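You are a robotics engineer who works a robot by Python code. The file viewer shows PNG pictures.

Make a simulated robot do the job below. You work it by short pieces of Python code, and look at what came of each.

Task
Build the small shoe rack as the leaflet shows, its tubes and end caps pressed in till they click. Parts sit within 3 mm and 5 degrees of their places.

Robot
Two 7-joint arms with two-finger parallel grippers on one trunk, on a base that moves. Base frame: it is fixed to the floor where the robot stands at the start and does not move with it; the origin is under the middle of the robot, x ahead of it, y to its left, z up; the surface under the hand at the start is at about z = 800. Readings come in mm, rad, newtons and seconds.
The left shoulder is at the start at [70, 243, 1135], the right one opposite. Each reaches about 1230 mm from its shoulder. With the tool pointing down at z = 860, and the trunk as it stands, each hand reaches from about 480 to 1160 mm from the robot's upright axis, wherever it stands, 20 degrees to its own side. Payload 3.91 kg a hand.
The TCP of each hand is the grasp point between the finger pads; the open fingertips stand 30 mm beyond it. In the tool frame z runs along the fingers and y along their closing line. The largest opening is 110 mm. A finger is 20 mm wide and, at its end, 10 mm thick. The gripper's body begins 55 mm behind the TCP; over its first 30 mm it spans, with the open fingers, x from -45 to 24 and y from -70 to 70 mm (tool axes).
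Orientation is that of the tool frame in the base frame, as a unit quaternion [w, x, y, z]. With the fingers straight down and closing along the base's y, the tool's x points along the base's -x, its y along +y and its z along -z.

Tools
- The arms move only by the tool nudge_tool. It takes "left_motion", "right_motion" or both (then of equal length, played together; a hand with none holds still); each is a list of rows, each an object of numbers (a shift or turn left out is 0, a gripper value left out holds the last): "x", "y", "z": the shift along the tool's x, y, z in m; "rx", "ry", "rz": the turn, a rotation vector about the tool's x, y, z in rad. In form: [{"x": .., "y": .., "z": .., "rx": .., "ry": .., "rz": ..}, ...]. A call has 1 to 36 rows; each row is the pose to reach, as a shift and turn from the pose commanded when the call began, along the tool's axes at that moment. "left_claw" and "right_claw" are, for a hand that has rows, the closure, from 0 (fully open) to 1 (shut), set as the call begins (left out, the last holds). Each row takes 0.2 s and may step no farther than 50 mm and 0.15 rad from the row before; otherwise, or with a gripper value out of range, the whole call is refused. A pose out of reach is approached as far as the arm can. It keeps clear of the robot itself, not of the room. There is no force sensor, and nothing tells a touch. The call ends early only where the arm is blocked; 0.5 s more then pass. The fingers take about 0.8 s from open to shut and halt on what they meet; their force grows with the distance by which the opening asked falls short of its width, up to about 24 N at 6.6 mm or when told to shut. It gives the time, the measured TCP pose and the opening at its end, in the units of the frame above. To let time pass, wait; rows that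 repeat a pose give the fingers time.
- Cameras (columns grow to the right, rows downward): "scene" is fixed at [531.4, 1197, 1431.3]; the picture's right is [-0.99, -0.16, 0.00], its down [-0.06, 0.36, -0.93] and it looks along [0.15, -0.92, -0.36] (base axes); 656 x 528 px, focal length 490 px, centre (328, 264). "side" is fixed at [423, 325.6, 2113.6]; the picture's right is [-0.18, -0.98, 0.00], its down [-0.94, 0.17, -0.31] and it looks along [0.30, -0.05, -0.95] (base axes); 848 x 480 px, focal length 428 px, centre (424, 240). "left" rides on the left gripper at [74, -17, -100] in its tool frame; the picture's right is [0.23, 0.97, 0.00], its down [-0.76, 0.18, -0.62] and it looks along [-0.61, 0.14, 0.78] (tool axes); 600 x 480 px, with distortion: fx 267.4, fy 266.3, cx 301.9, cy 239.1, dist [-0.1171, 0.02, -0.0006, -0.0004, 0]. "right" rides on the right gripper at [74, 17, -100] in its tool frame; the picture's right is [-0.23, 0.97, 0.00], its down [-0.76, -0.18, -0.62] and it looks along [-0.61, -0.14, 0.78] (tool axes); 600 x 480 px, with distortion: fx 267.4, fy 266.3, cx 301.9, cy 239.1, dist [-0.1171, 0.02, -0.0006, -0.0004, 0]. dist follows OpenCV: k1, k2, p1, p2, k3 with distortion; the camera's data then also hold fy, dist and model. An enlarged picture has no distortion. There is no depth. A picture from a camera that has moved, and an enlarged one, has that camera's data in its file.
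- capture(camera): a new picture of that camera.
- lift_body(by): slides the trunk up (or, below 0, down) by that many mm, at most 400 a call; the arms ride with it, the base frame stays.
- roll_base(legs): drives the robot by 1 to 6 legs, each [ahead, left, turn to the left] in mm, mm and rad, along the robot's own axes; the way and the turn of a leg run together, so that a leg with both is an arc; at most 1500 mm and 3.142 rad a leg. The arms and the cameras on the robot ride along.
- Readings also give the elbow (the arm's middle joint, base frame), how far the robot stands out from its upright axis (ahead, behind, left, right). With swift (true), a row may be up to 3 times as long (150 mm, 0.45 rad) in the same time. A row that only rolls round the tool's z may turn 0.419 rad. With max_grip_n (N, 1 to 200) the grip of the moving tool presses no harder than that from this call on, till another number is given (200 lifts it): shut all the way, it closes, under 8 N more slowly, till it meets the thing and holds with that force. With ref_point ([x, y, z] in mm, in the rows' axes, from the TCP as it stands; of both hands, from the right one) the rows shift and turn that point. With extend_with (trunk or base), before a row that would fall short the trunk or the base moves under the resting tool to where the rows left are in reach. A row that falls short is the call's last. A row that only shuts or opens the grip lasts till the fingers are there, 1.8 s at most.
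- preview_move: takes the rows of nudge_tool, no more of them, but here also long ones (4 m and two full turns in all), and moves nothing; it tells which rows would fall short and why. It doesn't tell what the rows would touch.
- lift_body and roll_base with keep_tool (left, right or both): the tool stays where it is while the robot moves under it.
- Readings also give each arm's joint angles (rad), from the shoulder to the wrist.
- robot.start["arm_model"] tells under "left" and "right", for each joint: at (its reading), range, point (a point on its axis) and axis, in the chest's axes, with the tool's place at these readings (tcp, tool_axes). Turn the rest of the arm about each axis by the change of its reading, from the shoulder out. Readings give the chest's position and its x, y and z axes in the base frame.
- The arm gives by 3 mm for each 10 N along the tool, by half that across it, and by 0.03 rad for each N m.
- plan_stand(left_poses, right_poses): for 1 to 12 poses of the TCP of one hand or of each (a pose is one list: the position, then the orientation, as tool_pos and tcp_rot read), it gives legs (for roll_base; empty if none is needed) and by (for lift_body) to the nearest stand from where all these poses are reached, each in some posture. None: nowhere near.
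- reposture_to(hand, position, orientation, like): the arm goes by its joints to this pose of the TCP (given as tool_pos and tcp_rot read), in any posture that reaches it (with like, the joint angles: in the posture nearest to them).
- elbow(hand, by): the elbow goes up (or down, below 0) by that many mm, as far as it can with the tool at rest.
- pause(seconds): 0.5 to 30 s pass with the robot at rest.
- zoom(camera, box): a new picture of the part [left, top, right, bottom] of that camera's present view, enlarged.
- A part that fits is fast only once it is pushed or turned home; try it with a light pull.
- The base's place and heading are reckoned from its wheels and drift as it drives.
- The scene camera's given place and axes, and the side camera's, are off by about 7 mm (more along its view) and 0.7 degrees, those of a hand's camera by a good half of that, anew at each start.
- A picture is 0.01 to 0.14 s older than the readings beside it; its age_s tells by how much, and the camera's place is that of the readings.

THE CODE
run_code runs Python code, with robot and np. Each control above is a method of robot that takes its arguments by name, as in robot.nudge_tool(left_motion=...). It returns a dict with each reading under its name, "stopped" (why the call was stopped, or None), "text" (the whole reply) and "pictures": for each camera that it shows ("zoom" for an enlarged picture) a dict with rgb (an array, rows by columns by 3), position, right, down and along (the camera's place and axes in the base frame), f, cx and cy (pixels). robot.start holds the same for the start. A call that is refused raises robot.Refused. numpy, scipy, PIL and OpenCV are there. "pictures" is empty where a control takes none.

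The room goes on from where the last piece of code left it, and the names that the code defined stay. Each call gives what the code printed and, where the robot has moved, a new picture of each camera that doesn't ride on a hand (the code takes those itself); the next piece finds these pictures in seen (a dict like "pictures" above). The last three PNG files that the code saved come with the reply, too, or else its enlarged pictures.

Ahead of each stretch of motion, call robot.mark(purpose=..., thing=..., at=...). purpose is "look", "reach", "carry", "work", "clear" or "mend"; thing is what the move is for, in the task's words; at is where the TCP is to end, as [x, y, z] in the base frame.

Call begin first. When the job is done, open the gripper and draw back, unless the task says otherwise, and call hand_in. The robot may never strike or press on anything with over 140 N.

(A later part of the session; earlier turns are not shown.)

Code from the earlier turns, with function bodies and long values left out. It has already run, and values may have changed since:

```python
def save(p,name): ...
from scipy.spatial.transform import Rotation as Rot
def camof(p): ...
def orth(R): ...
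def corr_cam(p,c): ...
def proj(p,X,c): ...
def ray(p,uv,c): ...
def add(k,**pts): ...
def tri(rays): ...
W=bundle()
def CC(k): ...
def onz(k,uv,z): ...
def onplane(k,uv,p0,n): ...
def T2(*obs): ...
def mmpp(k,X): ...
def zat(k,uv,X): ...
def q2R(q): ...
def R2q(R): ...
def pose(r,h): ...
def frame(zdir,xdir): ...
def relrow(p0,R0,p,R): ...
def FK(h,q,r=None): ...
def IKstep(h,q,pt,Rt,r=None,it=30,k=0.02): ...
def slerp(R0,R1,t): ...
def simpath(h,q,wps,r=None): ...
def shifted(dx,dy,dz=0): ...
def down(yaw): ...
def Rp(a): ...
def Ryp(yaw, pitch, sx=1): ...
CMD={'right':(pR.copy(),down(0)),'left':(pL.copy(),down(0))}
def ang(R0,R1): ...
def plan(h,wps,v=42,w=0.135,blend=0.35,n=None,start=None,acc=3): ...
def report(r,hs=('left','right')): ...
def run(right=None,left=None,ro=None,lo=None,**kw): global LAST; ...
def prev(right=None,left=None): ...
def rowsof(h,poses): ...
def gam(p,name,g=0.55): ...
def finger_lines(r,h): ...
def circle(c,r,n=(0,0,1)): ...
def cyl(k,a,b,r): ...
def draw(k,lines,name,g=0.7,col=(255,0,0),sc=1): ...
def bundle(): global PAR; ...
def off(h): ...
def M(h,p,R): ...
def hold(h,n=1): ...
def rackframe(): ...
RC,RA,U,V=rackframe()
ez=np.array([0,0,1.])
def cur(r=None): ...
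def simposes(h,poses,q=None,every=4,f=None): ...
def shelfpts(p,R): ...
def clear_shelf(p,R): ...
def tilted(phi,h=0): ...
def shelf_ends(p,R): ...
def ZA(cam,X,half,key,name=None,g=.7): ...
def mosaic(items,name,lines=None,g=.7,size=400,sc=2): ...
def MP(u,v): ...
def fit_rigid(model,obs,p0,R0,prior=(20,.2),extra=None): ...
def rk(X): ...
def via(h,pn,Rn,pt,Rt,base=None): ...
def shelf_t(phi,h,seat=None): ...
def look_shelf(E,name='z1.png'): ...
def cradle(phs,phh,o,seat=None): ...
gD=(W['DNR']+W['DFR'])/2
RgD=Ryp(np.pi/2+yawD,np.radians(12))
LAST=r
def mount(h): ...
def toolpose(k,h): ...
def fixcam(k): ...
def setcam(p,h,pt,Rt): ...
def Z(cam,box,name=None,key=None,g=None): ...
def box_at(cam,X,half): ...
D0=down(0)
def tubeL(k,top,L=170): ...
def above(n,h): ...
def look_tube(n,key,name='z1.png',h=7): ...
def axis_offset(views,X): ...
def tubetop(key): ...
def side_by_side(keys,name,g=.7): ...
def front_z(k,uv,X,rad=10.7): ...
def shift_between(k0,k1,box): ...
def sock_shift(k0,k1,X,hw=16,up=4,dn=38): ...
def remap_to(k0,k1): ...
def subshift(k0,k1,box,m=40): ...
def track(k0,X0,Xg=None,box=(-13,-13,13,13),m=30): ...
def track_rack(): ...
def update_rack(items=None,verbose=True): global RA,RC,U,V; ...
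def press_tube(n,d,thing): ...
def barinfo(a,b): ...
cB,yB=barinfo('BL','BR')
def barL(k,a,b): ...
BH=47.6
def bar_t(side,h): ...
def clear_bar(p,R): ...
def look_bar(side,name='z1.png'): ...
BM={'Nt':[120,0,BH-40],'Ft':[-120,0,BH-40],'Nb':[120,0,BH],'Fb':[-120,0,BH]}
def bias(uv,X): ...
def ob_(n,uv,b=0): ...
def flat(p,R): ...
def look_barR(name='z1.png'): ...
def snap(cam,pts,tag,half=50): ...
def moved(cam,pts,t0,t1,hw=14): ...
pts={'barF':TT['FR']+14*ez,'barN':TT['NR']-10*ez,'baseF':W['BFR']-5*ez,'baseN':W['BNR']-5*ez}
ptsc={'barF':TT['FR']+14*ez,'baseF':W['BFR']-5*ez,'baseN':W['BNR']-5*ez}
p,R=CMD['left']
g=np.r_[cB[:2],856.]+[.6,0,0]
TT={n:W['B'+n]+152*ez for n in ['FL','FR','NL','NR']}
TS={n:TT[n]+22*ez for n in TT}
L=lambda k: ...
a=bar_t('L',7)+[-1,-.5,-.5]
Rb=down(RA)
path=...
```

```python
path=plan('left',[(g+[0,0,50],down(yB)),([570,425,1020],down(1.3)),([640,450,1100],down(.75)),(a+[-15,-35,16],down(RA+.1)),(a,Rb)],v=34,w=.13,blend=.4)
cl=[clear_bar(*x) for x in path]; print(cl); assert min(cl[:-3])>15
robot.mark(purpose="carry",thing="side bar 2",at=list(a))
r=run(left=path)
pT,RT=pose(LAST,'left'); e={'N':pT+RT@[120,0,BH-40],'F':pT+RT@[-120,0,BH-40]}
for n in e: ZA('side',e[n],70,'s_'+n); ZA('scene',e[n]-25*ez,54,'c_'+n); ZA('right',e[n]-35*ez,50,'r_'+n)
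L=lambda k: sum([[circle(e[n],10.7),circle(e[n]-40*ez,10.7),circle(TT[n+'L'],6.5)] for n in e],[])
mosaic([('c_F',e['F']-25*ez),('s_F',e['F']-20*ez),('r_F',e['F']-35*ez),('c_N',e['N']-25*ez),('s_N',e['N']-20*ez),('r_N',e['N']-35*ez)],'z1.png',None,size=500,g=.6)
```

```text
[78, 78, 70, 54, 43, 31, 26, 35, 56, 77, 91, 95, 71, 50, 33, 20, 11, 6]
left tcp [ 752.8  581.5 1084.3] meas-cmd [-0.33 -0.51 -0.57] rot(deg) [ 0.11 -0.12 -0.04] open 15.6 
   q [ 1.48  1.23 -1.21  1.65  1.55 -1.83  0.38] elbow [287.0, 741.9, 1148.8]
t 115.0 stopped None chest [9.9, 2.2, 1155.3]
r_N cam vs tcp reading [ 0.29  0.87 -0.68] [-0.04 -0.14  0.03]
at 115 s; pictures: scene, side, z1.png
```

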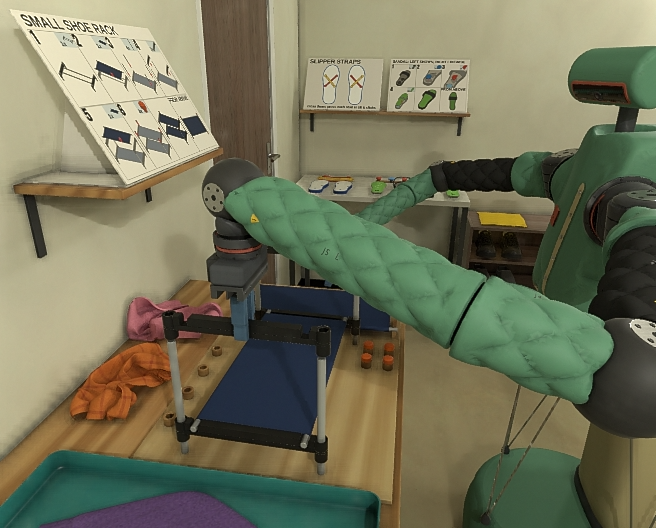

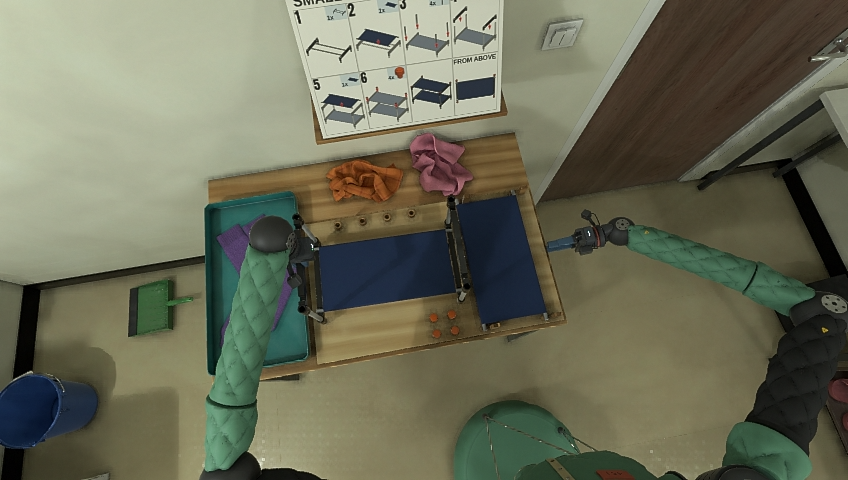

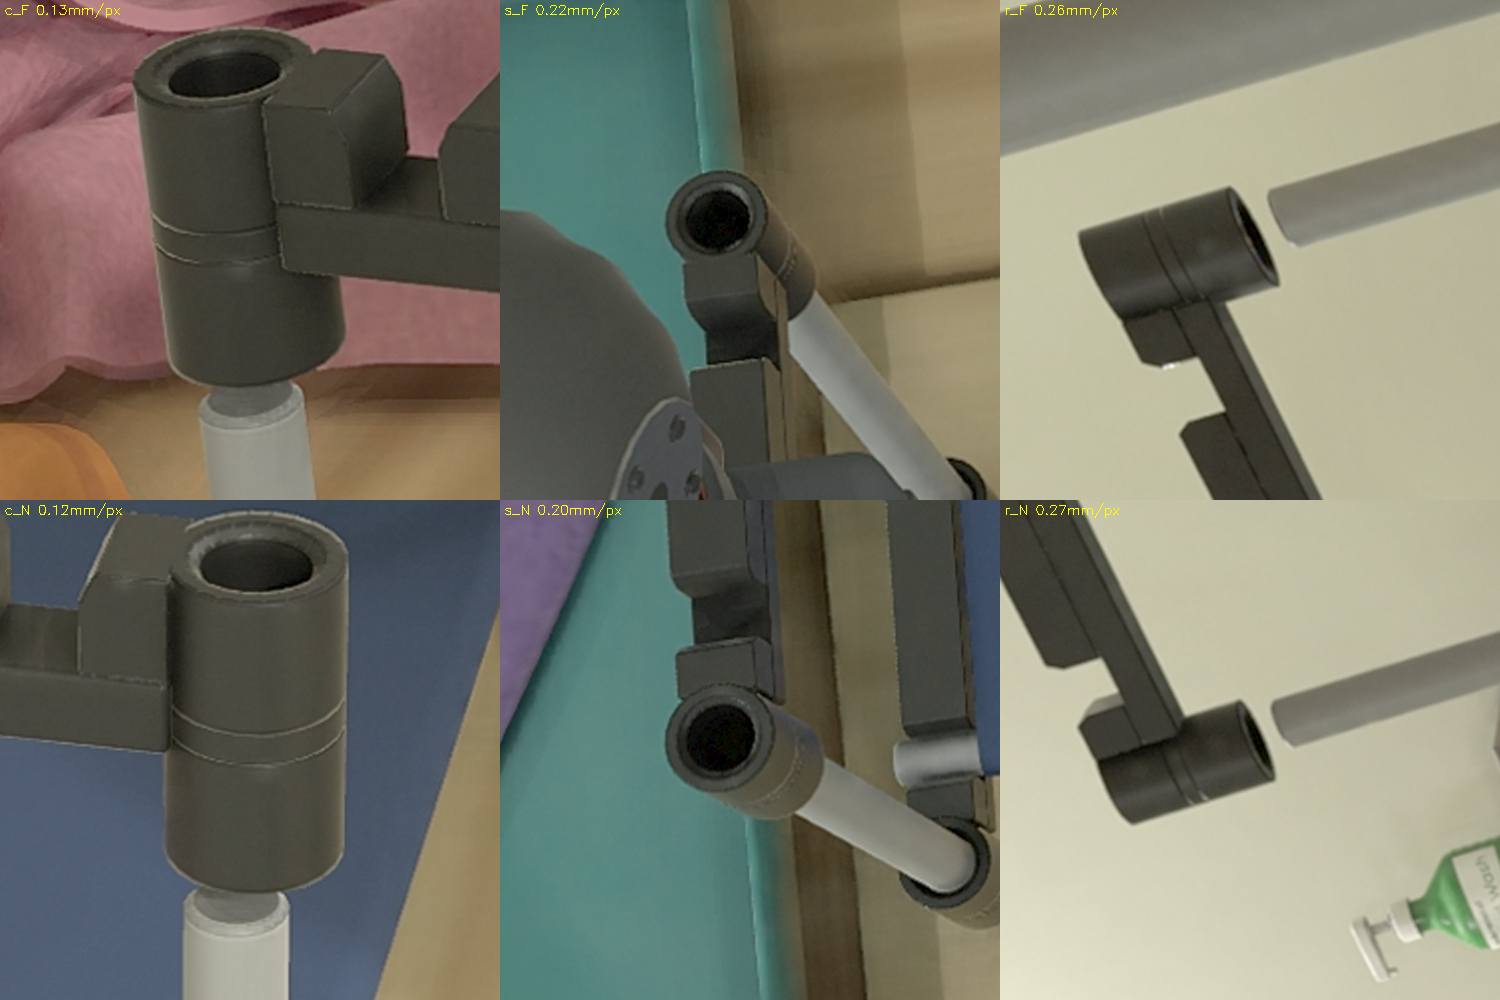

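```python
b1=bias((251,399),TT['FL']); b2=bias((236,906),TT['NL']); b3=bias((1282,218),TT['FL']); b4=bias((1283,724),TT['NL']); print(b1,b2,b3,b4)
ob=[ob_('Ft',(226,68),b1),ob_('Fb',(256,344),b1),ob_('Nt',(260,556),b2),ob_('Nb',(254,850),b2),ob_('Ft',(717,216),np.array([-.3,0])),ob_('Nt',(719,739),np.array([-1.3,-.5])),ob_('Fb',(1254,236),b3),ob_('Nb',(1258,740),b4)]
pb,Rb_=fit_rigid(BM,ob,pT,RT,prior=(5,.015),extra=flat)
for n,t in (('Nb','NL'),('Fb','FL')): print(n,pb+Rb_@np.array(BM[n])-TT[t])
print('rot',np.degrees(Rot.from_matrix(Rb_@down(RA).T).as_rotvec()),'in tool',RT.T@(pb-pT))
```

```text
[-0.69  0.99] [-1.96  3.46] [-3.38 -6.28] [-1.8  -4.96]
resid mm [ 0.08 -0.29  0.55 -0.16 -0.63  0.5  -0.3  -0.23 -0.3   0.25  0.13 -0.62  0.35  0.53 -0.06 -0.08 -0.12 -0.33]
Nb [-1.72 -0.97  7.82]
Fb [-2.32  0.07  8.62]
rot [ 0.18 -0.19  0.27] in tool [ 0.86  0.4  -2.3 ]
at 115 s; pictures: none, as the robot has not moved
```

```python
p,R=CMD['left']; p1=p+[2.0,.45,0]; R1_=Rot.from_rotvec([0,np.radians(.17),np.radians(-.25)]).as_matrix()@R
robot.mark(purpose="work",thing="side bar 2",at=list(p1-26.2*ez))
r=run(left=[(p1-x*ez,R1_) for x in (1,3.5,7,11,16,21,26,30.5,34.5,37.5)])
for n in 'NF': ZA('scene',TS[n+'L']-20*ez,54,'c_'+n); ZA('right',TS[n+'L']-20*ez,50,'r_'+n)
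L=lambda k: sum([[circle(TS[n+'L'],10.7),circle(TS[n+'L']-40*ez,10.7)] for n in 'NF'],[])
mosaic([('c_F',TS['FL']-20*ez),('c_N',TS['NL']-20*ez)],'z1.png',L,size=500,g=.6)
```

```text
left tcp [ 754.3  581.9 1059.4] meas-cmd [-0.83 -0.56 12.03] rot(deg) [ 0.11 -0.52  0.09] open 15.7 
   q [ 1.44  1.23 -1.21  1.64  1.54 -1.79  0.37] elbow [281.9, 739.7, 1141.3]
t 117.4 stopped None chest [7.4, -0.6, 1155.2]
r_N cam vs tcp reading [ 0.22 -1.53 -1.32] [ 0.07  0.07 -0.06]
at 117 s; pictures: scene, side, z1.png
```

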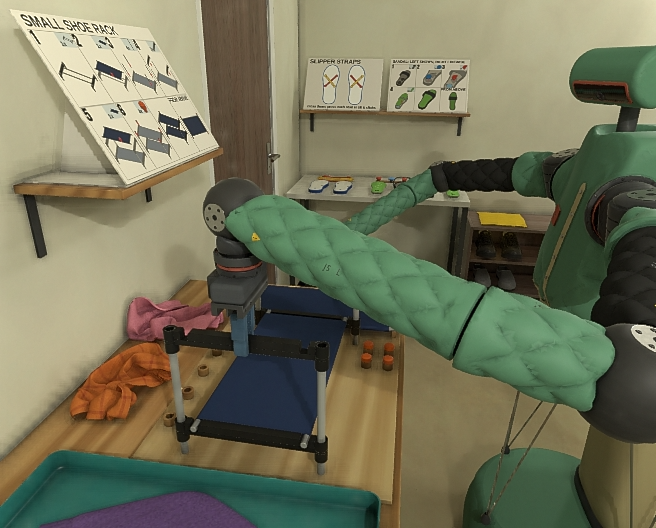

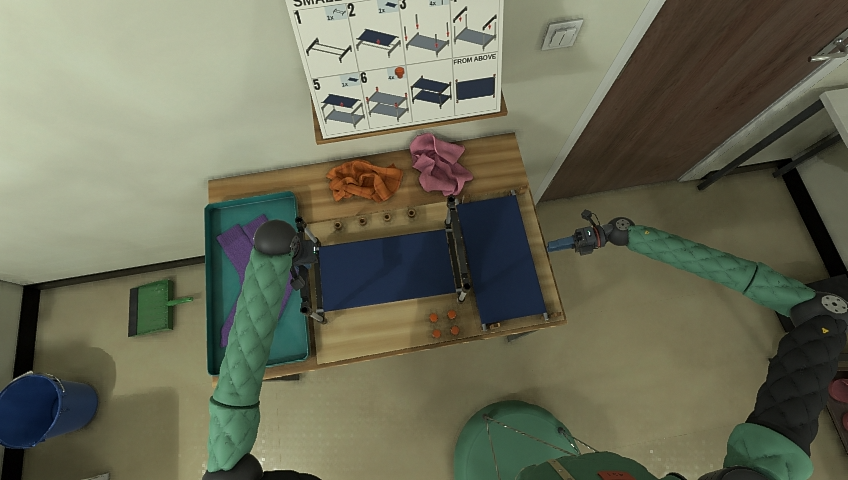

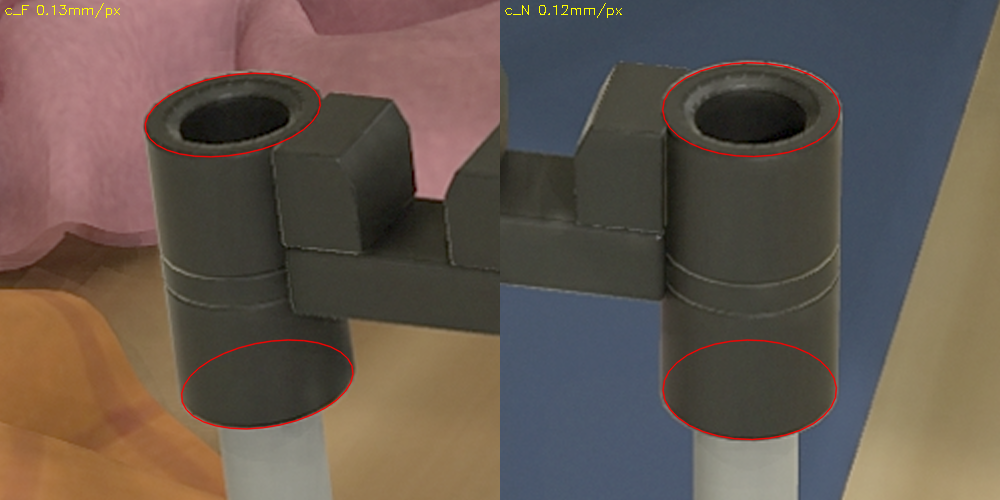

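```python
Z('right',[225,0,425,160],None,'r15'); Z('right',[255,130,435,290],None,'r16')
bz=808.5
edge=lambda y,z:[np.array([x,y,z]) for x in np.linspace(520,950,60)]
Lr=lambda k: finger_lines({**LAST,'right_tool_pos':toolpose(k,'right')[0],'right_tcp_rot':R2q(toolpose(k,'right')[1])},'right')+cyl(k,W['DNR'],W['DFR'],6.2)[:2]+[edge(-126,bz),edge(-136,800.5)]
draw('r15',Lr('r15'),'z1.png',.5,sc=1.5); draw('r16',Lr('r16'),'z2.png',.5,sc=1.5)
Z('scene',[375,285,415,335],'z3.png','c16',.6)
for k,uv in [('s5',(689,328)),('s5',(600,0)),('s4',(778,380))]: print(onz(k,uv,bz))
print(T2(('s5',(689,328)),('c3',(488,27))))
```

```text
[ 514.56 -126.01  808.5 ]
[ 688.15 -127.12  808.5 ]
[ 760.64 -129.32  808.5 ]
(array([ 514.82, -126.36,  807.53]), array([0.19, 0.19]))
at 117 s; pictures: z1.png, z2.png, z3.png
```

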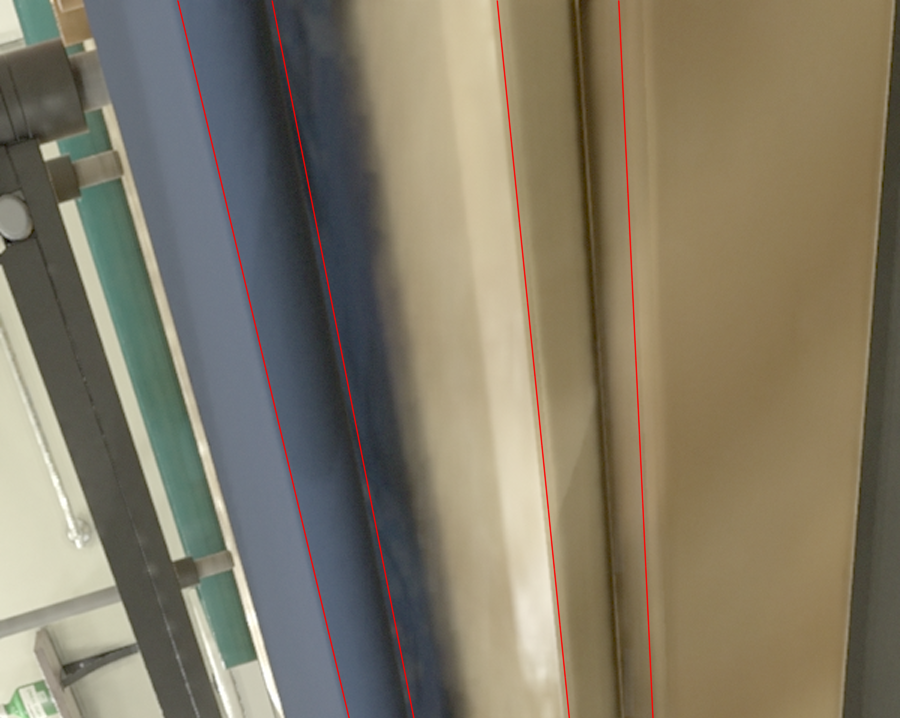

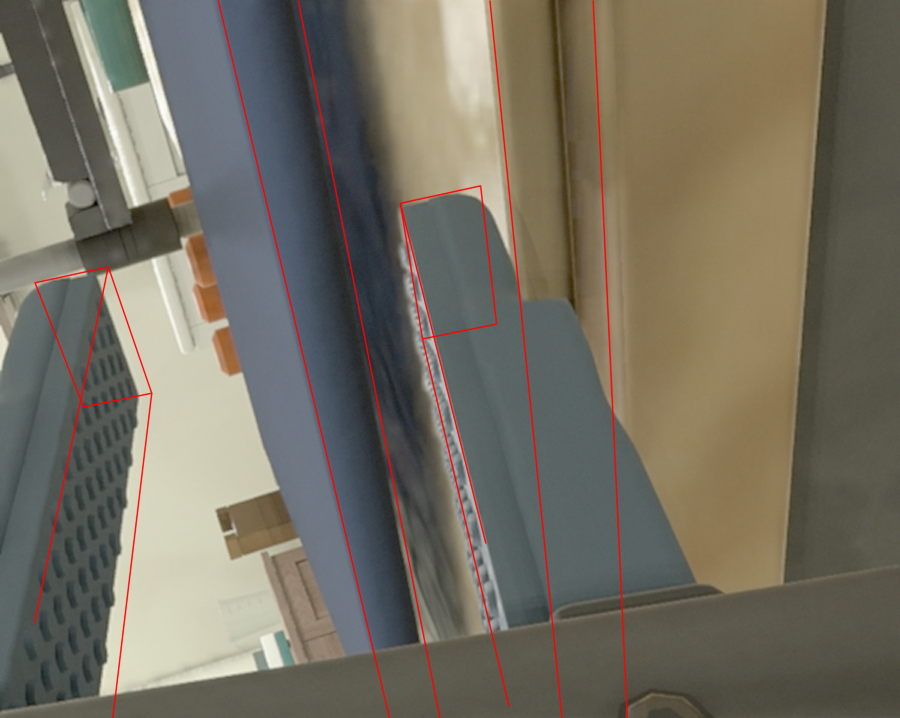

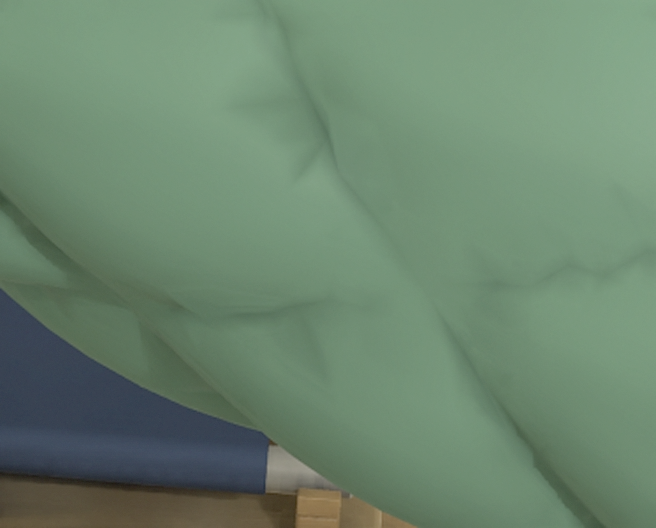

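```python
th=np.radians(12); oD=26
def scoop(zr,ov,o=oD):
    "tool pose with the rod (height zr) lying on the lower pad, ov mm behind the fingertip"
    dy=188-np.sqrt(188**2-max(0,zr-gD[2])**2)
    rod=np.array([gD[0],gD[1]+dy,zr]); return rod-RgD[:,1]*(o/2-6)-RgD[:,2]*(30-ov),RgD
def clear_hand(p,R,o=oD):
    prof=[(o/2,30),(o/2+10,30),(o/2+10,5),(o/2+15,4),(o/2+15,-39),(o/2+21,-40),(o/2+21,-55),(58,-55),(60,-110)]
    Q=np.vstack([np.linspace(prof[i],prof[i+1],15) for i in range(len(prof)-1)]); X=p+np.c_[np.zeros(len(Q)),Q]@R.T
    def d(y0,z0):
        dy=y0-X[:,1];dz=X[:,2]-z0; return np.where((dy<0)&(dz<0),np.maximum(dy,dz),np.hypot(np.maximum(dy,0),np.maximum(dz,0))).min()
    return round(d(-128,808.5),1),round(d(-137,800.5),1)
p5=scoop(gD[2],5)[0]
seq=[(p5+[0,-28,2.5],RgD),(p5+[0,-15,.2],RgD),(p5+[0,0,.2],RgD),scoop(834,11),scoop(846,19),scoop(858,28)]
for p_,R_ in seq: print(p_,clear_hand(p_,R_),'tip inner',p_+R_@[0,oD/2,30])
print(pose(LAST,'right')[0],CMD['right'][0])
wait=np.array([700,715,1115.])
p,R=CMD['left']
pathL=[(p+x*ez,R) for x in (6,10.5)]
q=simposes('left',plan('left',[(p+[0,0,62],R),(wait,D0)]),every=2)
```

```text
[ 737.48 -119.72  840.47] (np.float64(3.2), np.float64(11.2)) tip inner [737.57 -93.08 821.52]
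[ 737.48 -106.72  838.17] (np.float64(0.9), np.float64(8.9)) tip inner [737.57 -80.08 819.22]
[737.48 -91.72 838.17] (np.float64(0.9), np.float64(8.9)) tip inner [737.57 -65.08 819.22]
[737.5  -85.68 844.8 ] (np.float64(7.6), np.float64(14.0)) tip inner [737.6  -59.04 825.84]
[737.53 -76.95 855.13] (np.float64(14.8), np.float64(11.0)) tip inner [737.62 -50.31 836.18]
[737.56 -66.47 865.26] (np.float64(12.3), np.float64(19.5)) tip inner [737.66 -39.82 846.31]
[ 735.1 -152.6  848.8] [ 739.56 -150.72  847.92]
0 [ 755.  582. 1061.] [ 1.44  1.23 -1.23  1.64  1.55 -1.8   0.37] 0.0 [ 293.  738. 1141.] 
2 [ 746.  605. 1110.] [ 1.53  1.24 -1.24  1.61  1.57 -1.86  0.34] 0.0 [ 286.  742. 1158.] 
4 [ 715.  678. 1113.] [ 1.55  1.33 -1.26  1.57  1.57 -1.86  0.23] 0.0 [ 241.  758. 1163.] 
6 [ 700.  715. 1115.] [ 1.57  1.37 -1.28  1.55  1.57 -1.85  0.18] 0.0 [ 222.  763. 1166.]
at 117 s; pictures: none, as the robot has not moved
```

```python
p,R=CMD['left']
robot.mark(purpose="clear",thing="side bar 2",at=list(wait))
r=run(left=[(p+x*ez,R) for x in (6,10.5)])
p,R=CMD['left']
pathL=hold('left',2)+plan('left',[(p+[0,0,56],R),(wait,D0)],v=30,blend=.25)
print(np.array([x[0] for x in pathL]).round())
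offR=np.array([-1.7,-2.0,.7])
pathR=hold('right',2)+plan('right',[(p5+[0,-30,4]-offR,RgD)],n=len(pathL)-2)
r=run(left=pathL,right=pathR,lo=34,ro=oD)
Z('right',[255,130,435,290],None,'r16'); draw('r16',Lr('r16'),'z2.png',.5,sc=1.5)
print(toolpose('r16','right')[0],p5+[0,-30,4])
```

```text
left tcp [ 755.4  583.5 1058.1] meas-cmd [0.27 1.04 0.23] rot(deg) [-0.   -0.4   0.09] open 15.4 
   q [ 1.44  1.23 -1.21  1.65  1.54 -1.8   0.38] elbow [281.9, 739.7, 1141.3]
t 118.0 stopped None chest [10.8, 1.3, 1155.4]
[[ 755.  582. 1058.]
 [ 755.  582. 1058.]
 [ 755.  582. 1067.]
 [ 755.  582. 1086.]
 [ 753.  587. 1112.]
 [ 743.  612. 1114.]
 [ 732.  638. 1114.]
 [ 721.  664. 1115.]
 [ 711.  689. 1115.]
 [ 704.  706. 1115.]
 [ 700.  715. 1115.]]
right tcp [ 738.3 -120.7  842.7] meas-cmd [-0.88 -0.98  1.43] rot(deg) [-0.09  0.06 -0.04] open 25.8 
   q [ 1.26  0.93 -1.67  1.78 -0.22  0.65 -0.23] elbow [402.1, -654.8, 1045.9]
left tcp [ 700.4  715.5 1114.8] meas-cmd [ 0.4  0.5 -0.2] rot(deg) [ 0.    0.11 -0.34] open 34.6 
   q [ 1.45  1.36 -1.13  1.56  1.54 -1.89  0.18] elbow [218.0, 765.8, 1157.5]
t 121.5 stopped None chest [9.4, 2.0, 1157.2]
r16 cam vs tcp reading [-1.85  0.58 -0.46] [-0.03 -0.11 -0.06]
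[ 737.38 -120.41  842.47] [ 737.48 -121.72  841.97]
at 122 s; pictures: scene, side, z2.png
```

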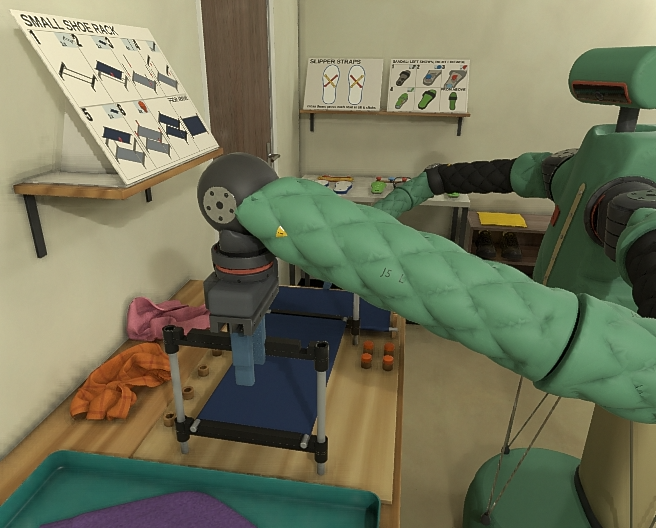

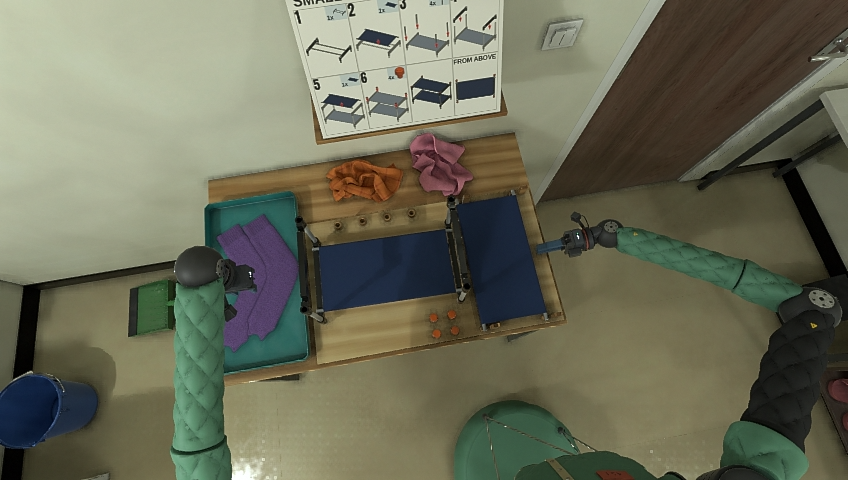

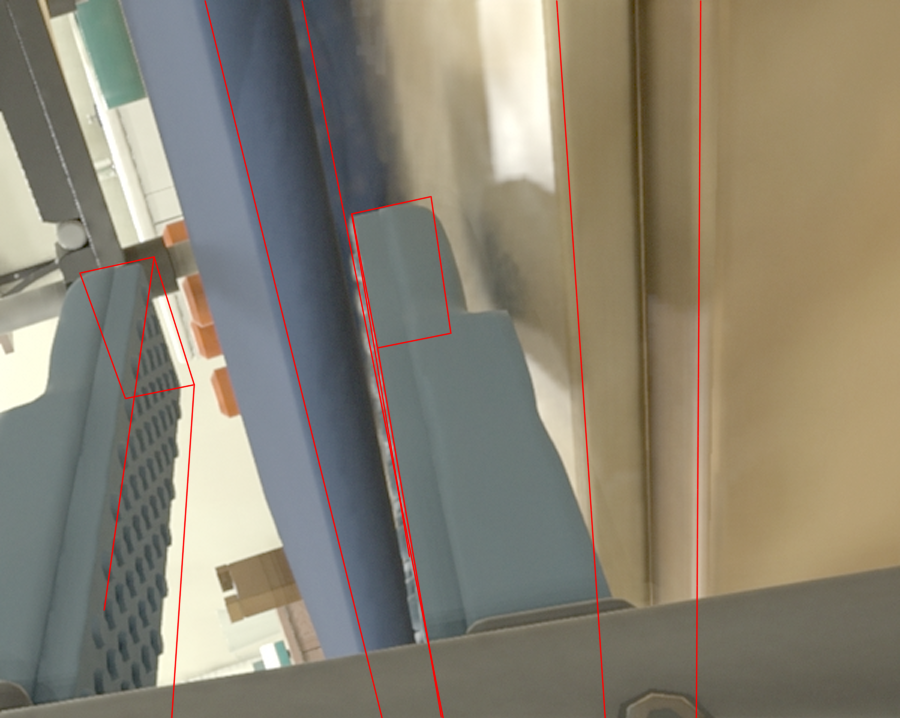

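```python
dR_=CMD['right'][0]-toolpose('r16','right')[0]; dR_[0]=1.2; print(dR_)
Rc=CMD['right'][1]
path=[(p5+[0,y,z]+dR_,Rc) for y,z in [(-26,2.3),(-20,.8),(-13,.4),(-6,.4),(-1,.4),(1,.5)]]
robot.mark(purpose="reach",thing="second shelf",at=list(p5))
r=run(right=path)
Z('right',[255,130,435,290],None,'r16'); draw('r16',Lr('r16'),'z2.png',.45,sc=1.5)
print(toolpose('r16','right')[0],p5)
```

```text
[ 1.2   0.69 -1.2 ]
right tcp [736.9 -91.7 838. ] meas-cmd [-1.78 -1.67  0.73] rot(deg) [-0.09  0.06 -0.04] open 25.6 
   q [ 1.25  0.89 -1.67  1.78 -0.23  0.61 -0.22] elbow [416.8, -641.7, 1035.4]
t 123.0 stopped None chest [9.3, 2.0, 1157.2]
r16 cam vs tcp reading [-0.57  0.07 -0.73] [-0.03 -0.02 -0.05]
[736.62 -91.66 837.63] [737.48 -91.72 837.97]
at 123 s; pictures: scene, side, z2.png
```

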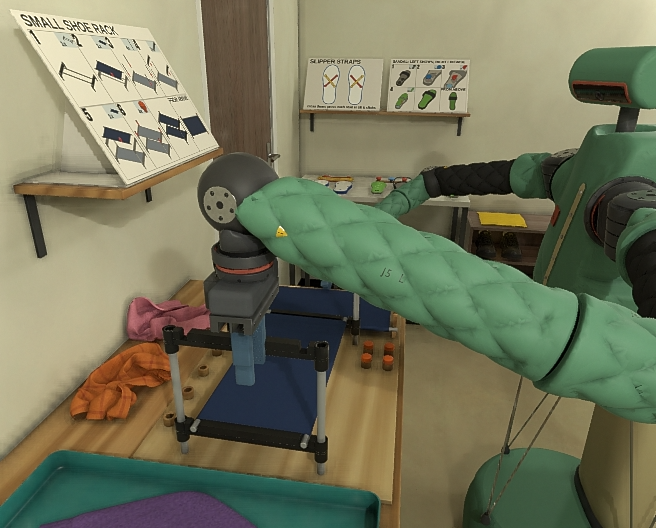

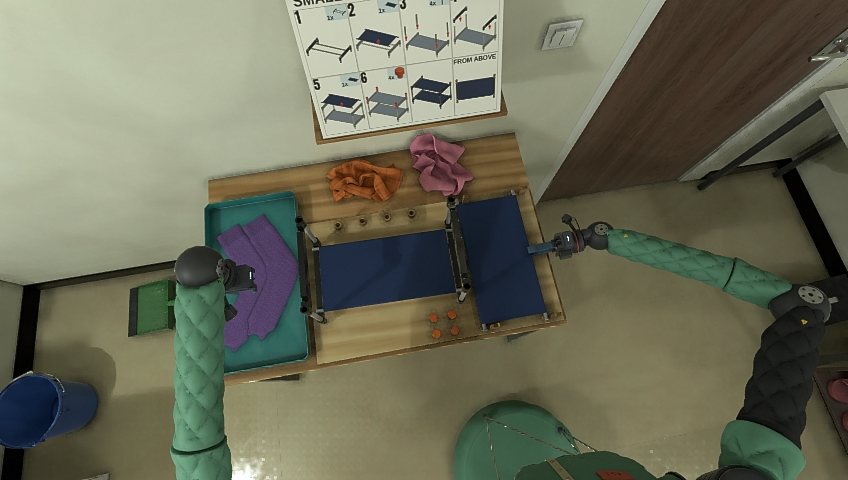

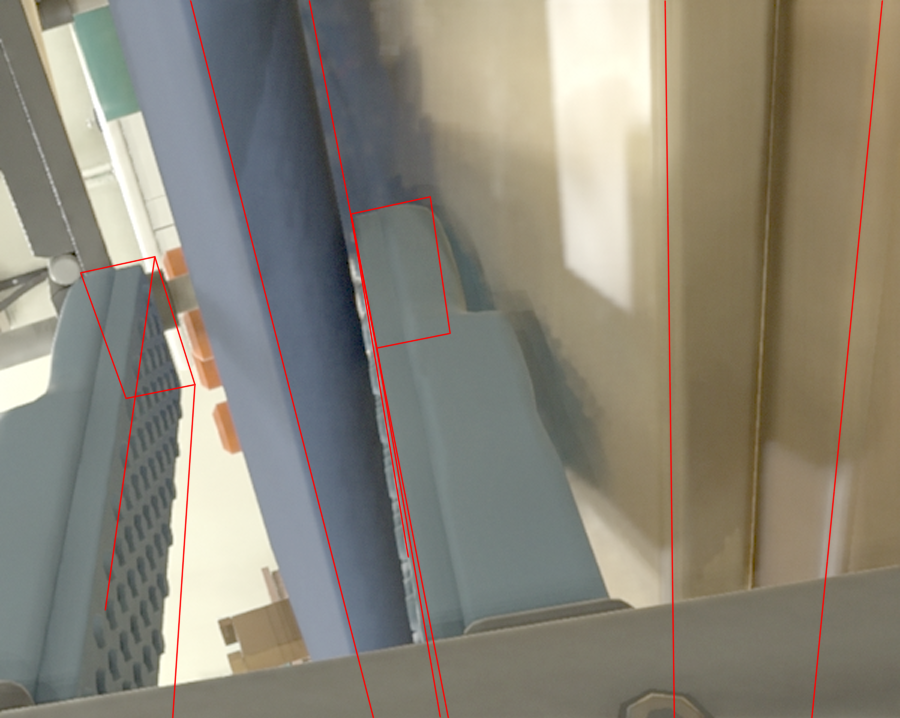

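```python
path=[(scoop(z,ov)[0]+dR_+[0,.8,.3],Rc) for z,ov in [(827.5,7.5),(831,11),(836,15),(842,19),(848,23),(853,26),(856.5,28),(858,29)]]
print([clear_hand(p_-dR_,R_) for p_,R_ in path])
robot.mark(purpose="reach",thing="second shelf",at=list(path[-1][0]))
r=run(right=path)
Z('right',[225,100,445,290],'z1.png','r16',.45)
pT,RT=pose(LAST,'right')
Z('side',[440,175,580,340],'z2.png','s10',.7)
rod=scoop(858,29)[0]+RgD[:,1]*7+RgD[:,2]*1
draw('s10',cyl('s10',rod-215*RgD[:,0],rod+215*RgD[:,0],6)+cyl('s10',W['DNL'],W['DFL'],6),'z2.png',sc=2)
```

```text
[(np.float64(2.1), np.float64(10.1)), (np.float64(4.9), np.float64(12.8)), (np.float64(9.0), np.float64(9.6)), (np.float64(13.6), np.float64(7.8)), (np.float64(10.3), np.float64(10.8)), (np.float64(9.5), np.float64(15.2)), (np.float64(10.9), np.float64(18.3)), (np.float64(11.8), np.float64(19.6))]
right tcp [735.9 -65.7 866.4] meas-cmd [-2.86 -1.7   2.25] rot(deg) [-0.09  0.06 -0.04] open 26.0 
   q [ 1.29  0.87 -1.67  1.81 -0.24  0.57 -0.16] elbow [428.0, -632.1, 1049.5]
t 124.9 stopped None chest [9.7, 2.3, 1157.2]
r16 cam vs tcp reading [-0.72  0.43 -0.98] [-0.08  0.01 -0.02]
at 125 s; pictures: scene, side, z1.png, z2.png
```

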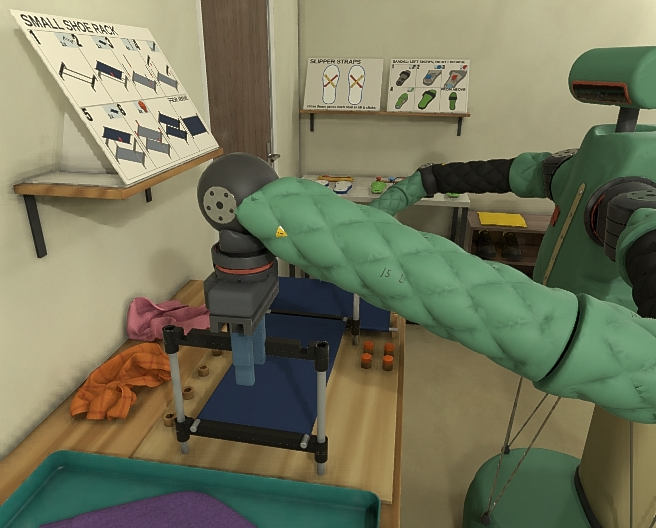

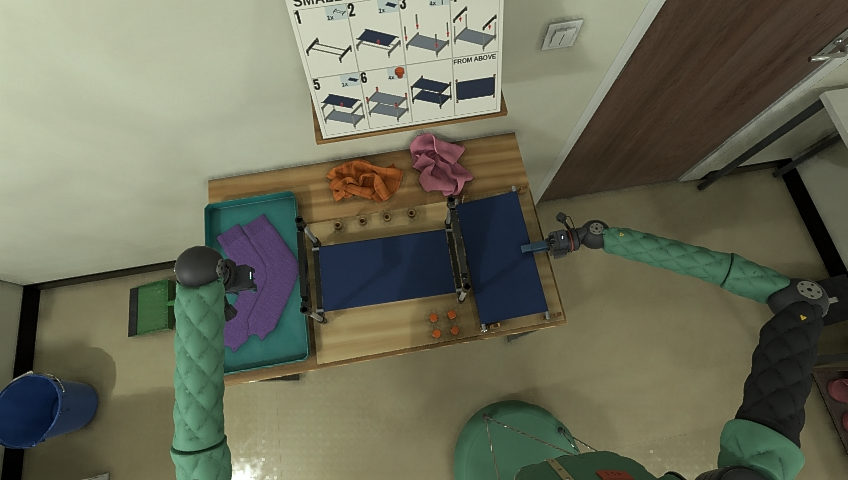

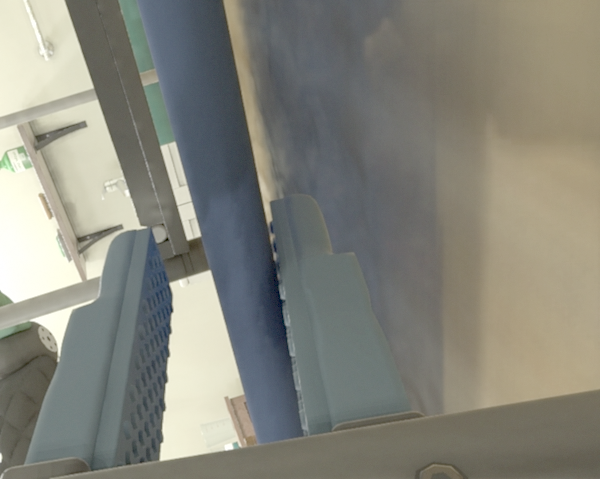

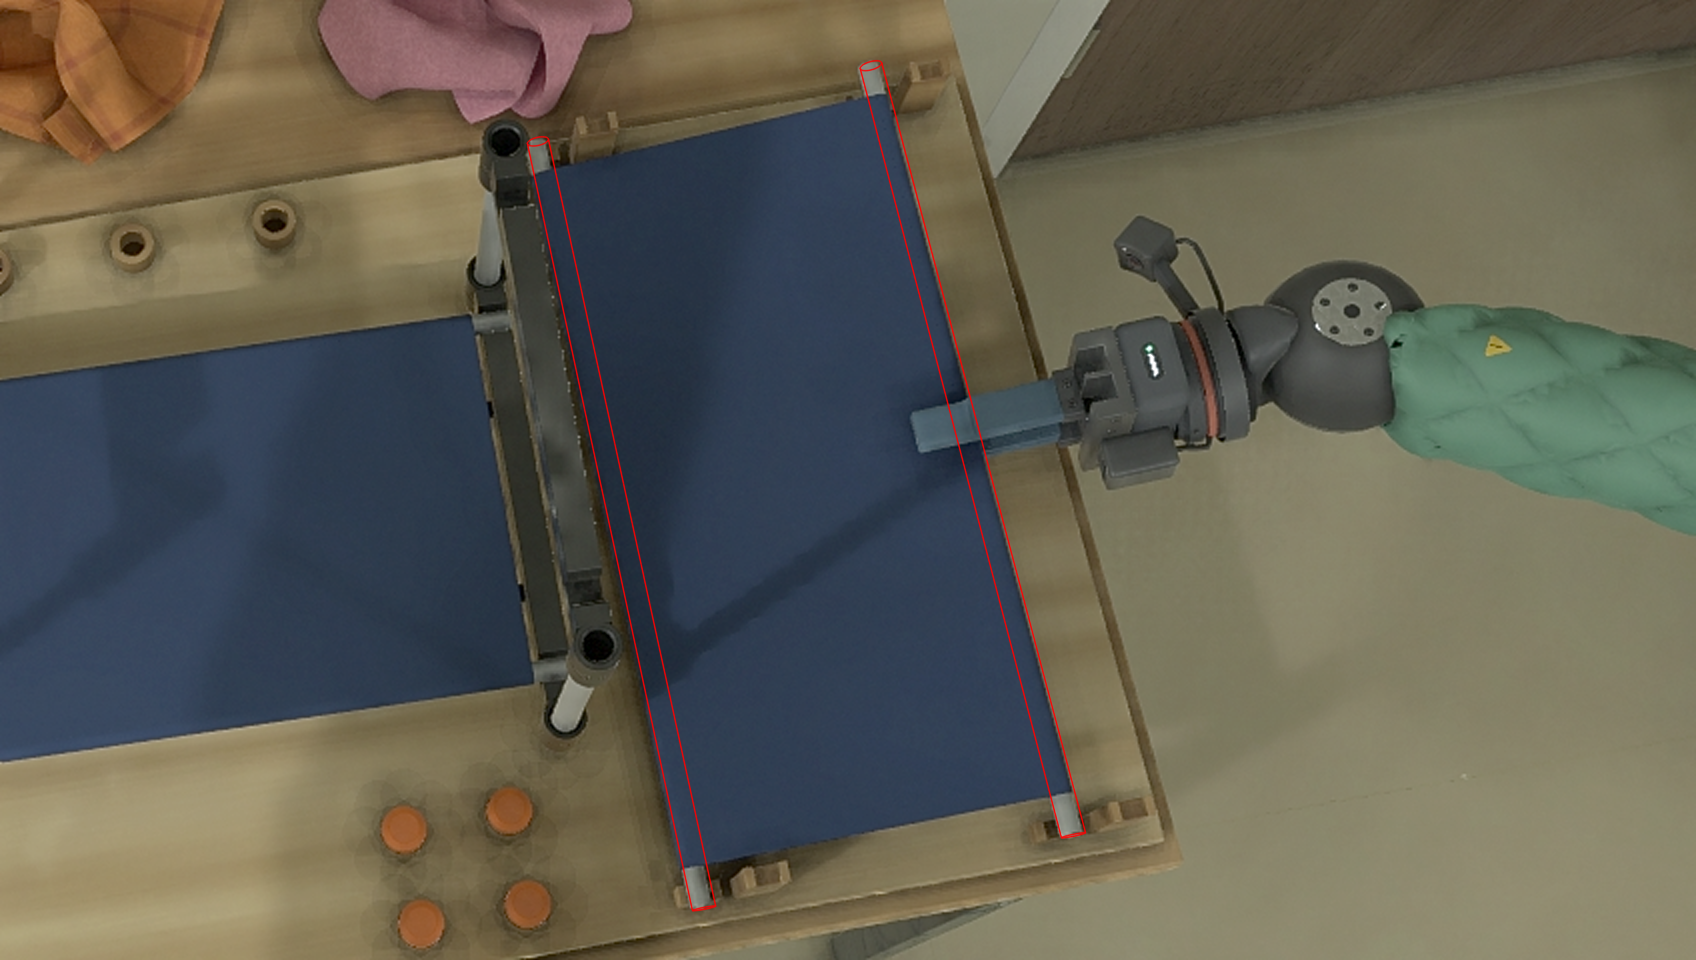

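```python
robot.mark(purpose="reach",thing="second shelf",at=list(CMD['right'][0]))
r=run(right=hold('right',2),ro=0)
seat2=RC+94*U+(174-8)*ez
def clear2(p,R):
    Rd=R@Rot.from_rotvec([-.06,0,0]).as_matrix(); X=shelfpts(p,Rd); d=1e9
    for s in 'LR':
        for t in np.linspace(0,1,25):
            D=X-(TS['N'+s]*t+TS['F'+s]*(1-t)); d=min(d,(np.sqrt(np.maximum(np.hypot(D[:,0],D[:,1])-12,0)**2+np.maximum(D[:,2],0)**2)-6).min())
    return round(d),'xmax',round(X[:,0].max()),'ymax',round(X[:,1].max()),'zmax',round(X[:,2].max())
p,R=CMD['right']
hov=shelf_t(0,36,seat2)
for pm in (.12,.2,.28):
    path=plan('right',[(p+[0,-3,90],R),(p+[-15,-25,255],Ryp(1.5,.2)),([660,90,1150],Ryp(.7,pm)),(hov[0]+[0,-40,30],Ryp(RA+.08,.03)),hov],v=34,w=.1,blend=.35)
    print(pm,len(path)); q=simposes('right',path,every=2,f=clear2)
    simposes('right',plan('right',[shelf_t(0,0,seat2),(shelf_t(0,0,seat2)[0]-48*U,Ryp(RA,0))],start=path[-1]),q)
```

```text
right tcp [734.9 -65.7 865.4] meas-cmd [-3.86 -1.7   1.25] rot(deg) [-0.02  0.06 -0.04] open 12.0 
   q [ 1.29  0.87 -1.68  1.81 -0.23  0.57 -0.18] elbow [434.1, -631.6, 1049.4]
t 125.7 stopped None chest [9.6, 1.6, 1156.9]
0.12 26
0 [739. -64. 875.] [ 1.31  0.87 -1.68  1.81 -0.23  0.57 -0.15] 0.0 [ 443. -631. 1051.] (34, 'xmax', 954, 'ymax', 119, 'zmax', 875)
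2 [739. -66. 931.] [ 1.39  0.89 -1.68  1.86 -0.25  0.56 -0.06] 0.0 [ 441. -640. 1081.] (36, 'xmax', 954, 'ymax', 117, 'zmax', 931)
4 [735. -73. 997.] [ 1.48  0.93 -1.68  1.91 -0.26  0.55  0.05] 0.0 [ 432. -652. 1116.] (44, 'xmax', 954, 'ymax', 114, 'zmax', 997)
6 [ 729.  -81. 1063.] [ 1.58  0.96 -1.68  1.96 -0.28  0.53  0.16] 0.0 [ 419. -665. 1150.] (52, 'xmax', 952, 'ymax', 111, 'zmax', 1063)
8 [ 716.  -66. 1120.] [ 1.7   0.97 -1.72  2.05 -0.33  0.35  0.32] 0.0 [ 412. -669. 1190.] (28, 'xmax', 959, 'ymax', 151, 'zmax', 1121)
10 [ 700.  -23. 1131.] [ 1.87  0.91 -1.91  2.17 -0.37 -0.02  0.47] 0.0 [ 428. -647. 1248.] (28, 'xmax', 967, 'ymax', 226, 'zmax', 1132)
12 [ 685.   21. 1138.] [ 2.03  0.77 -2.06  2.25 -0.24 -0.39  0.48] 0.0 [ 455. -597. 1318.] (40, 'xmax', 965, 'ymax', 292, 'zmax', 1140)
14 [ 670.   68. 1144.] [ 2.06  0.63 -2.06  2.3  -0.06 -0.75  0.43] 0.0 [ 492. -532. 1353.] (49, 'xmax', 954, 'ymax', 350, 'zmax', 1145)
16 [ 661.  125. 1143.] [ 2.02  0.44 -1.99  2.29  0.09 -1.1   0.41] 0.0 [ 540. -444. 1358.] (53, 'xmax', 938, 'ymax', 409, 'zmax', 1144)
18 [ 658.  191. 1134.] [ 1.96  0.25 -1.92  2.2   0.19 -1.39  0.4 ] 0.0 [ 578. -341. 1344.] (49, 'xmax', 918, 'ymax', 465, 'zmax', 1136)
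20 [ 656.  257. 1124.] [ 1.91  0.06 -1.87  2.07  0.27 -1.62  0.39] 0.0 [ 596. -241. 1321.] (43, 'xmax', 894, 'ymax', 514, 'zmax', 1125)
22 [ 655.  323. 1113.] [ 1.86 -0.11 -1.85  1.89  0.32 -1.8   0.39] 0.0 [ 595. -146. 1295.] (37, 'xmax', 862, 'ymax', 555, 'zmax', 1114)
24 [ 654.  371. 1087.] [ 1.81 -0.24 -1.86  1.74  0.33 -1.89  0.4 ] 0.0 [ 585.  -79. 1266.] (16, 'xmax', 845, 'ymax', 586, 'zmax', 1087)
25 [ 654.  380. 1081.] [ 1.8  -0.26 -1.87  1.71  0.32 -1.91  0.4 ] 0.0 [ 583.  -67. 1258.] (11, 'xmax', 849, 'ymax', 595, 'zmax', 1081)
0 [ 654.  380. 1068.] [ 1.78 -0.27 -1.88  1.71  0.31 -1.91  0.41] 0.0 [ 584.  -66. 1248.] 
3 [ 606.  382. 1045.] [ 1.74 -0.3  -1.88  1.76  0.29 -2.    0.43] 0.0 [ 581.  -48. 1228.] 
0.2 26
0 [739. -64. 875.] [ 1.31  0.87 -1.68  1.81 -0.23  0.57 -0.15] 0.0 [ 443. -631. 1051.] (34, 'xmax', 954, 'ymax', 119, 'zmax', 875)
2 [739. -66. 931.] [ 1.39  0.89 -1.68  1.86 -0.25  0.56 -0.06] 0.0 [ 441. -640. 1081.] (36, 'xmax', 954, 'ymax', 117, 'zmax', 931)
4 [735. -73. 997.] [ 1.48  0.93 -1.68  1.91 -0.26  0.55  0.05] 0.0 [ 432. -652. 1116.] (44, 'xmax', 954, 'ymax', 114, 'zmax', 997)
6 [ 729.  -81. 1063.] [ 1.58  0.96 -1.68  1.96 -0.28  0.53  0.16] 0.0 [ 419. -665. 1150.] (52, 'xmax', 952, 'ymax', 111, 'zmax', 1063)
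8 [ 716.  -66. 1120.] [ 1.71  0.97 -1.73  2.05 -0.33  0.35  0.34] 0.0 [ 413. -668. 1194.] (27, 'xmax', 959, 'ymax', 151, 'zmax', 1120)
10 [ 700.  -23. 1131.] [ 1.93  0.89 -1.96  2.16 -0.39 -0.01  0.51] 0.0 [ 428. -643. 1265.] (23, 'xmax', 966, 'ymax', 225, 'zmax', 1131)
12 [ 685.   21. 1138.] [ 2.12  0.74 -2.14  2.25 -0.23 -0.38  0.54] 0.0 [ 450. -584. 1353.] (31, 'xmax', 964, 'ymax', 290, 'zmax', 1138)
14 [ 670.   68. 1144.] [ 2.17  0.58 -2.15  2.3  -0.01 -0.71  0.5 ] 0.0 [ 480. -513. 1399.] (37, 'xmax', 952, 'ymax', 349, 'zmax', 1144)
16 [ 661.  126. 1142.] [ 2.13  0.4  -2.07  2.28  0.17 -1.05  0.48] 0.0 [ 522. -425. 1408.] (41, 'xmax', 936, 'ymax', 407, 'zmax', 1144)
18 [ 658.  192. 1134.] [ 2.06  0.22 -1.99  2.2   0.28 -1.34  0.48] 0.0 [ 560. -325. 1392.] (41, 'xmax', 917, 'ymax', 464, 'zmax', 1137)
20 [ 656.  257. 1124.] [ 2.    0.03 -1.93  2.07  0.35 -1.58  0.48] 0.0 [ 579. -227. 1366.] (39, 'xmax', 893, 'ymax', 514, 'zmax', 1126)
22 [ 655.  323. 1113.] [ 1.95 -0.14 -1.9   1.89  0.41 -1.76  0.48] 0.0 [ 579. -133. 1336.] (36, 'xmax', 862, 'ymax', 555, 'zmax', 1114)
24 [ 654.  371. 1087.] [ 1.89 -0.27 -1.92  1.74  0.42 -1.86  0.48] 0.0 [ 571.  -67. 1302.] (16, 'xmax', 845, 'ymax', 586, 'zmax', 1087)
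25 [ 654.  380. 1081.] [ 1.87 -0.29 -1.92  1.71  0.41 -1.88  0.48] 0.0 [ 570.  -55. 1293.] (11, 'xmax', 849, 'ymax', 595, 'zmax', 1081)
0 [ 654.  380. 1068.] [ 1.85 -0.29 -1.93  1.71  0.4  -1.88  0.49] 0.0 [ 572.  -53. 1283.] 
3 [ 606.  382. 1045.] [ 1.82 -0.32 -1.93  1.76  0.39 -1.98  0.51] 0.0 [ 570.  -37. 1263.] 
0.28 26
0 [739. -64. 875.] [ 1.31  0.87 -1.68  1.81 -0.23  0.57 -0.15] 0.0 [ 443. -631. 1051.] (34, 'xmax', 954, 'ymax', 119, 'zmax', 875)
2 [739. -66. 931.] [ 1.39  0.89 -1.68  1.86 -0.25  0.56 -0.06] 0.0 [ 441. -640. 1081.] (36, 'xmax', 954, 'ymax', 117, 'zmax', 931)
4 [735. -73. 997.] [ 1.48  0.93 -1.68  1.91 -0.26  0.55  0.05] 0.0 [ 432. -652. 1116.] (44, 'xmax', 954, 'ymax', 114, 'zmax', 997)
6 [ 729.  -81. 1063.] [ 1.58  0.96 -1.68  1.96 -0.28  0.53  0.16] 0.0 [ 419. -665. 1150.] (52, 'xmax', 952, 'ymax', 111, 'zmax', 1063)
8 [ 716.  -66. 1120.] [ 1.73  0.97 -1.75  2.05 -0.34  0.35  0.35] 0.0 [ 413. -668. 1198.] (27, 'xmax', 959, 'ymax', 150, 'zmax', 1121)
10 [ 700.  -23. 1131.] [ 1.97  0.88 -2.    2.16 -0.4  -0.    0.56] 0.0 [ 427. -638. 1283.] (18, 'xmax', 965, 'ymax', 224, 'zmax', 1132)
12 [ 685.   21. 1138.] [ 2.19  0.71 -2.21  2.25 -0.23 -0.35  0.6 ] 0.0 [ 443. -571. 1386.] (22, 'xmax', 962, 'ymax', 288, 'zmax', 1140)
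14 [ 670.   68. 1144.] [ 2.27  0.53 -2.23  2.29  0.03 -0.66  0.57] 0.0 [ 464. -491. 1443.] (25, 'xmax', 950, 'ymax', 346, 'zmax', 1144)
16 [ 661.  126. 1143.] [ 2.24  0.36 -2.14  2.28  0.23 -0.98  0.55] 0.0 [ 500. -403. 1456.] (29, 'xmax', 933, 'ymax', 405, 'zmax', 1145)
18 [ 658.  191. 1134.] [ 2.16  0.18 -2.05  2.2   0.35 -1.28  0.55] 0.0 [ 537. -306. 1438.] (33, 'xmax', 915, 'ymax', 463, 'zmax', 1138)
20 [ 656.  257. 1124.] [ 2.09  0.   -1.99  2.07  0.43 -1.52  0.56] 0.0 [ 558. -210. 1407.] (35, 'xmax', 892, 'ymax', 513, 'zmax', 1128)
22 [ 655.  323. 1113.] [ 2.03 -0.17 -1.96  1.89  0.49 -1.72  0.56] 0.0 [ 560. -118. 1372.] (36, 'xmax', 862, 'ymax', 555, 'zmax', 1115)
24 [ 654.  371. 1087.] [ 1.96 -0.29 -1.97  1.74  0.5  -1.83  0.56] 0.0 [ 556.  -54. 1333.] (16, 'xmax', 845, 'ymax', 586, 'zmax', 1087)
25 [ 654.  380. 1081.] [ 1.94 -0.31 -1.97  1.71  0.49 -1.84  0.55] 0.0 [ 555.  -43. 1323.] (11, 'xmax', 849, 'ymax', 595, 'zmax', 1081)
0 [ 654.  380. 1068.] [ 1.92 -0.32 -1.98  1.71  0.48 -1.85  0.56] 0.0 [ 558.  -41. 1311.] 
3 [ 606.  382. 1045.] [ 1.88 -0.35 -1.97  1.76  0.46 -1.95  0.57] 0.0 [ 558.  -26. 1290.]
at 126 s; pictures: scene, side
```

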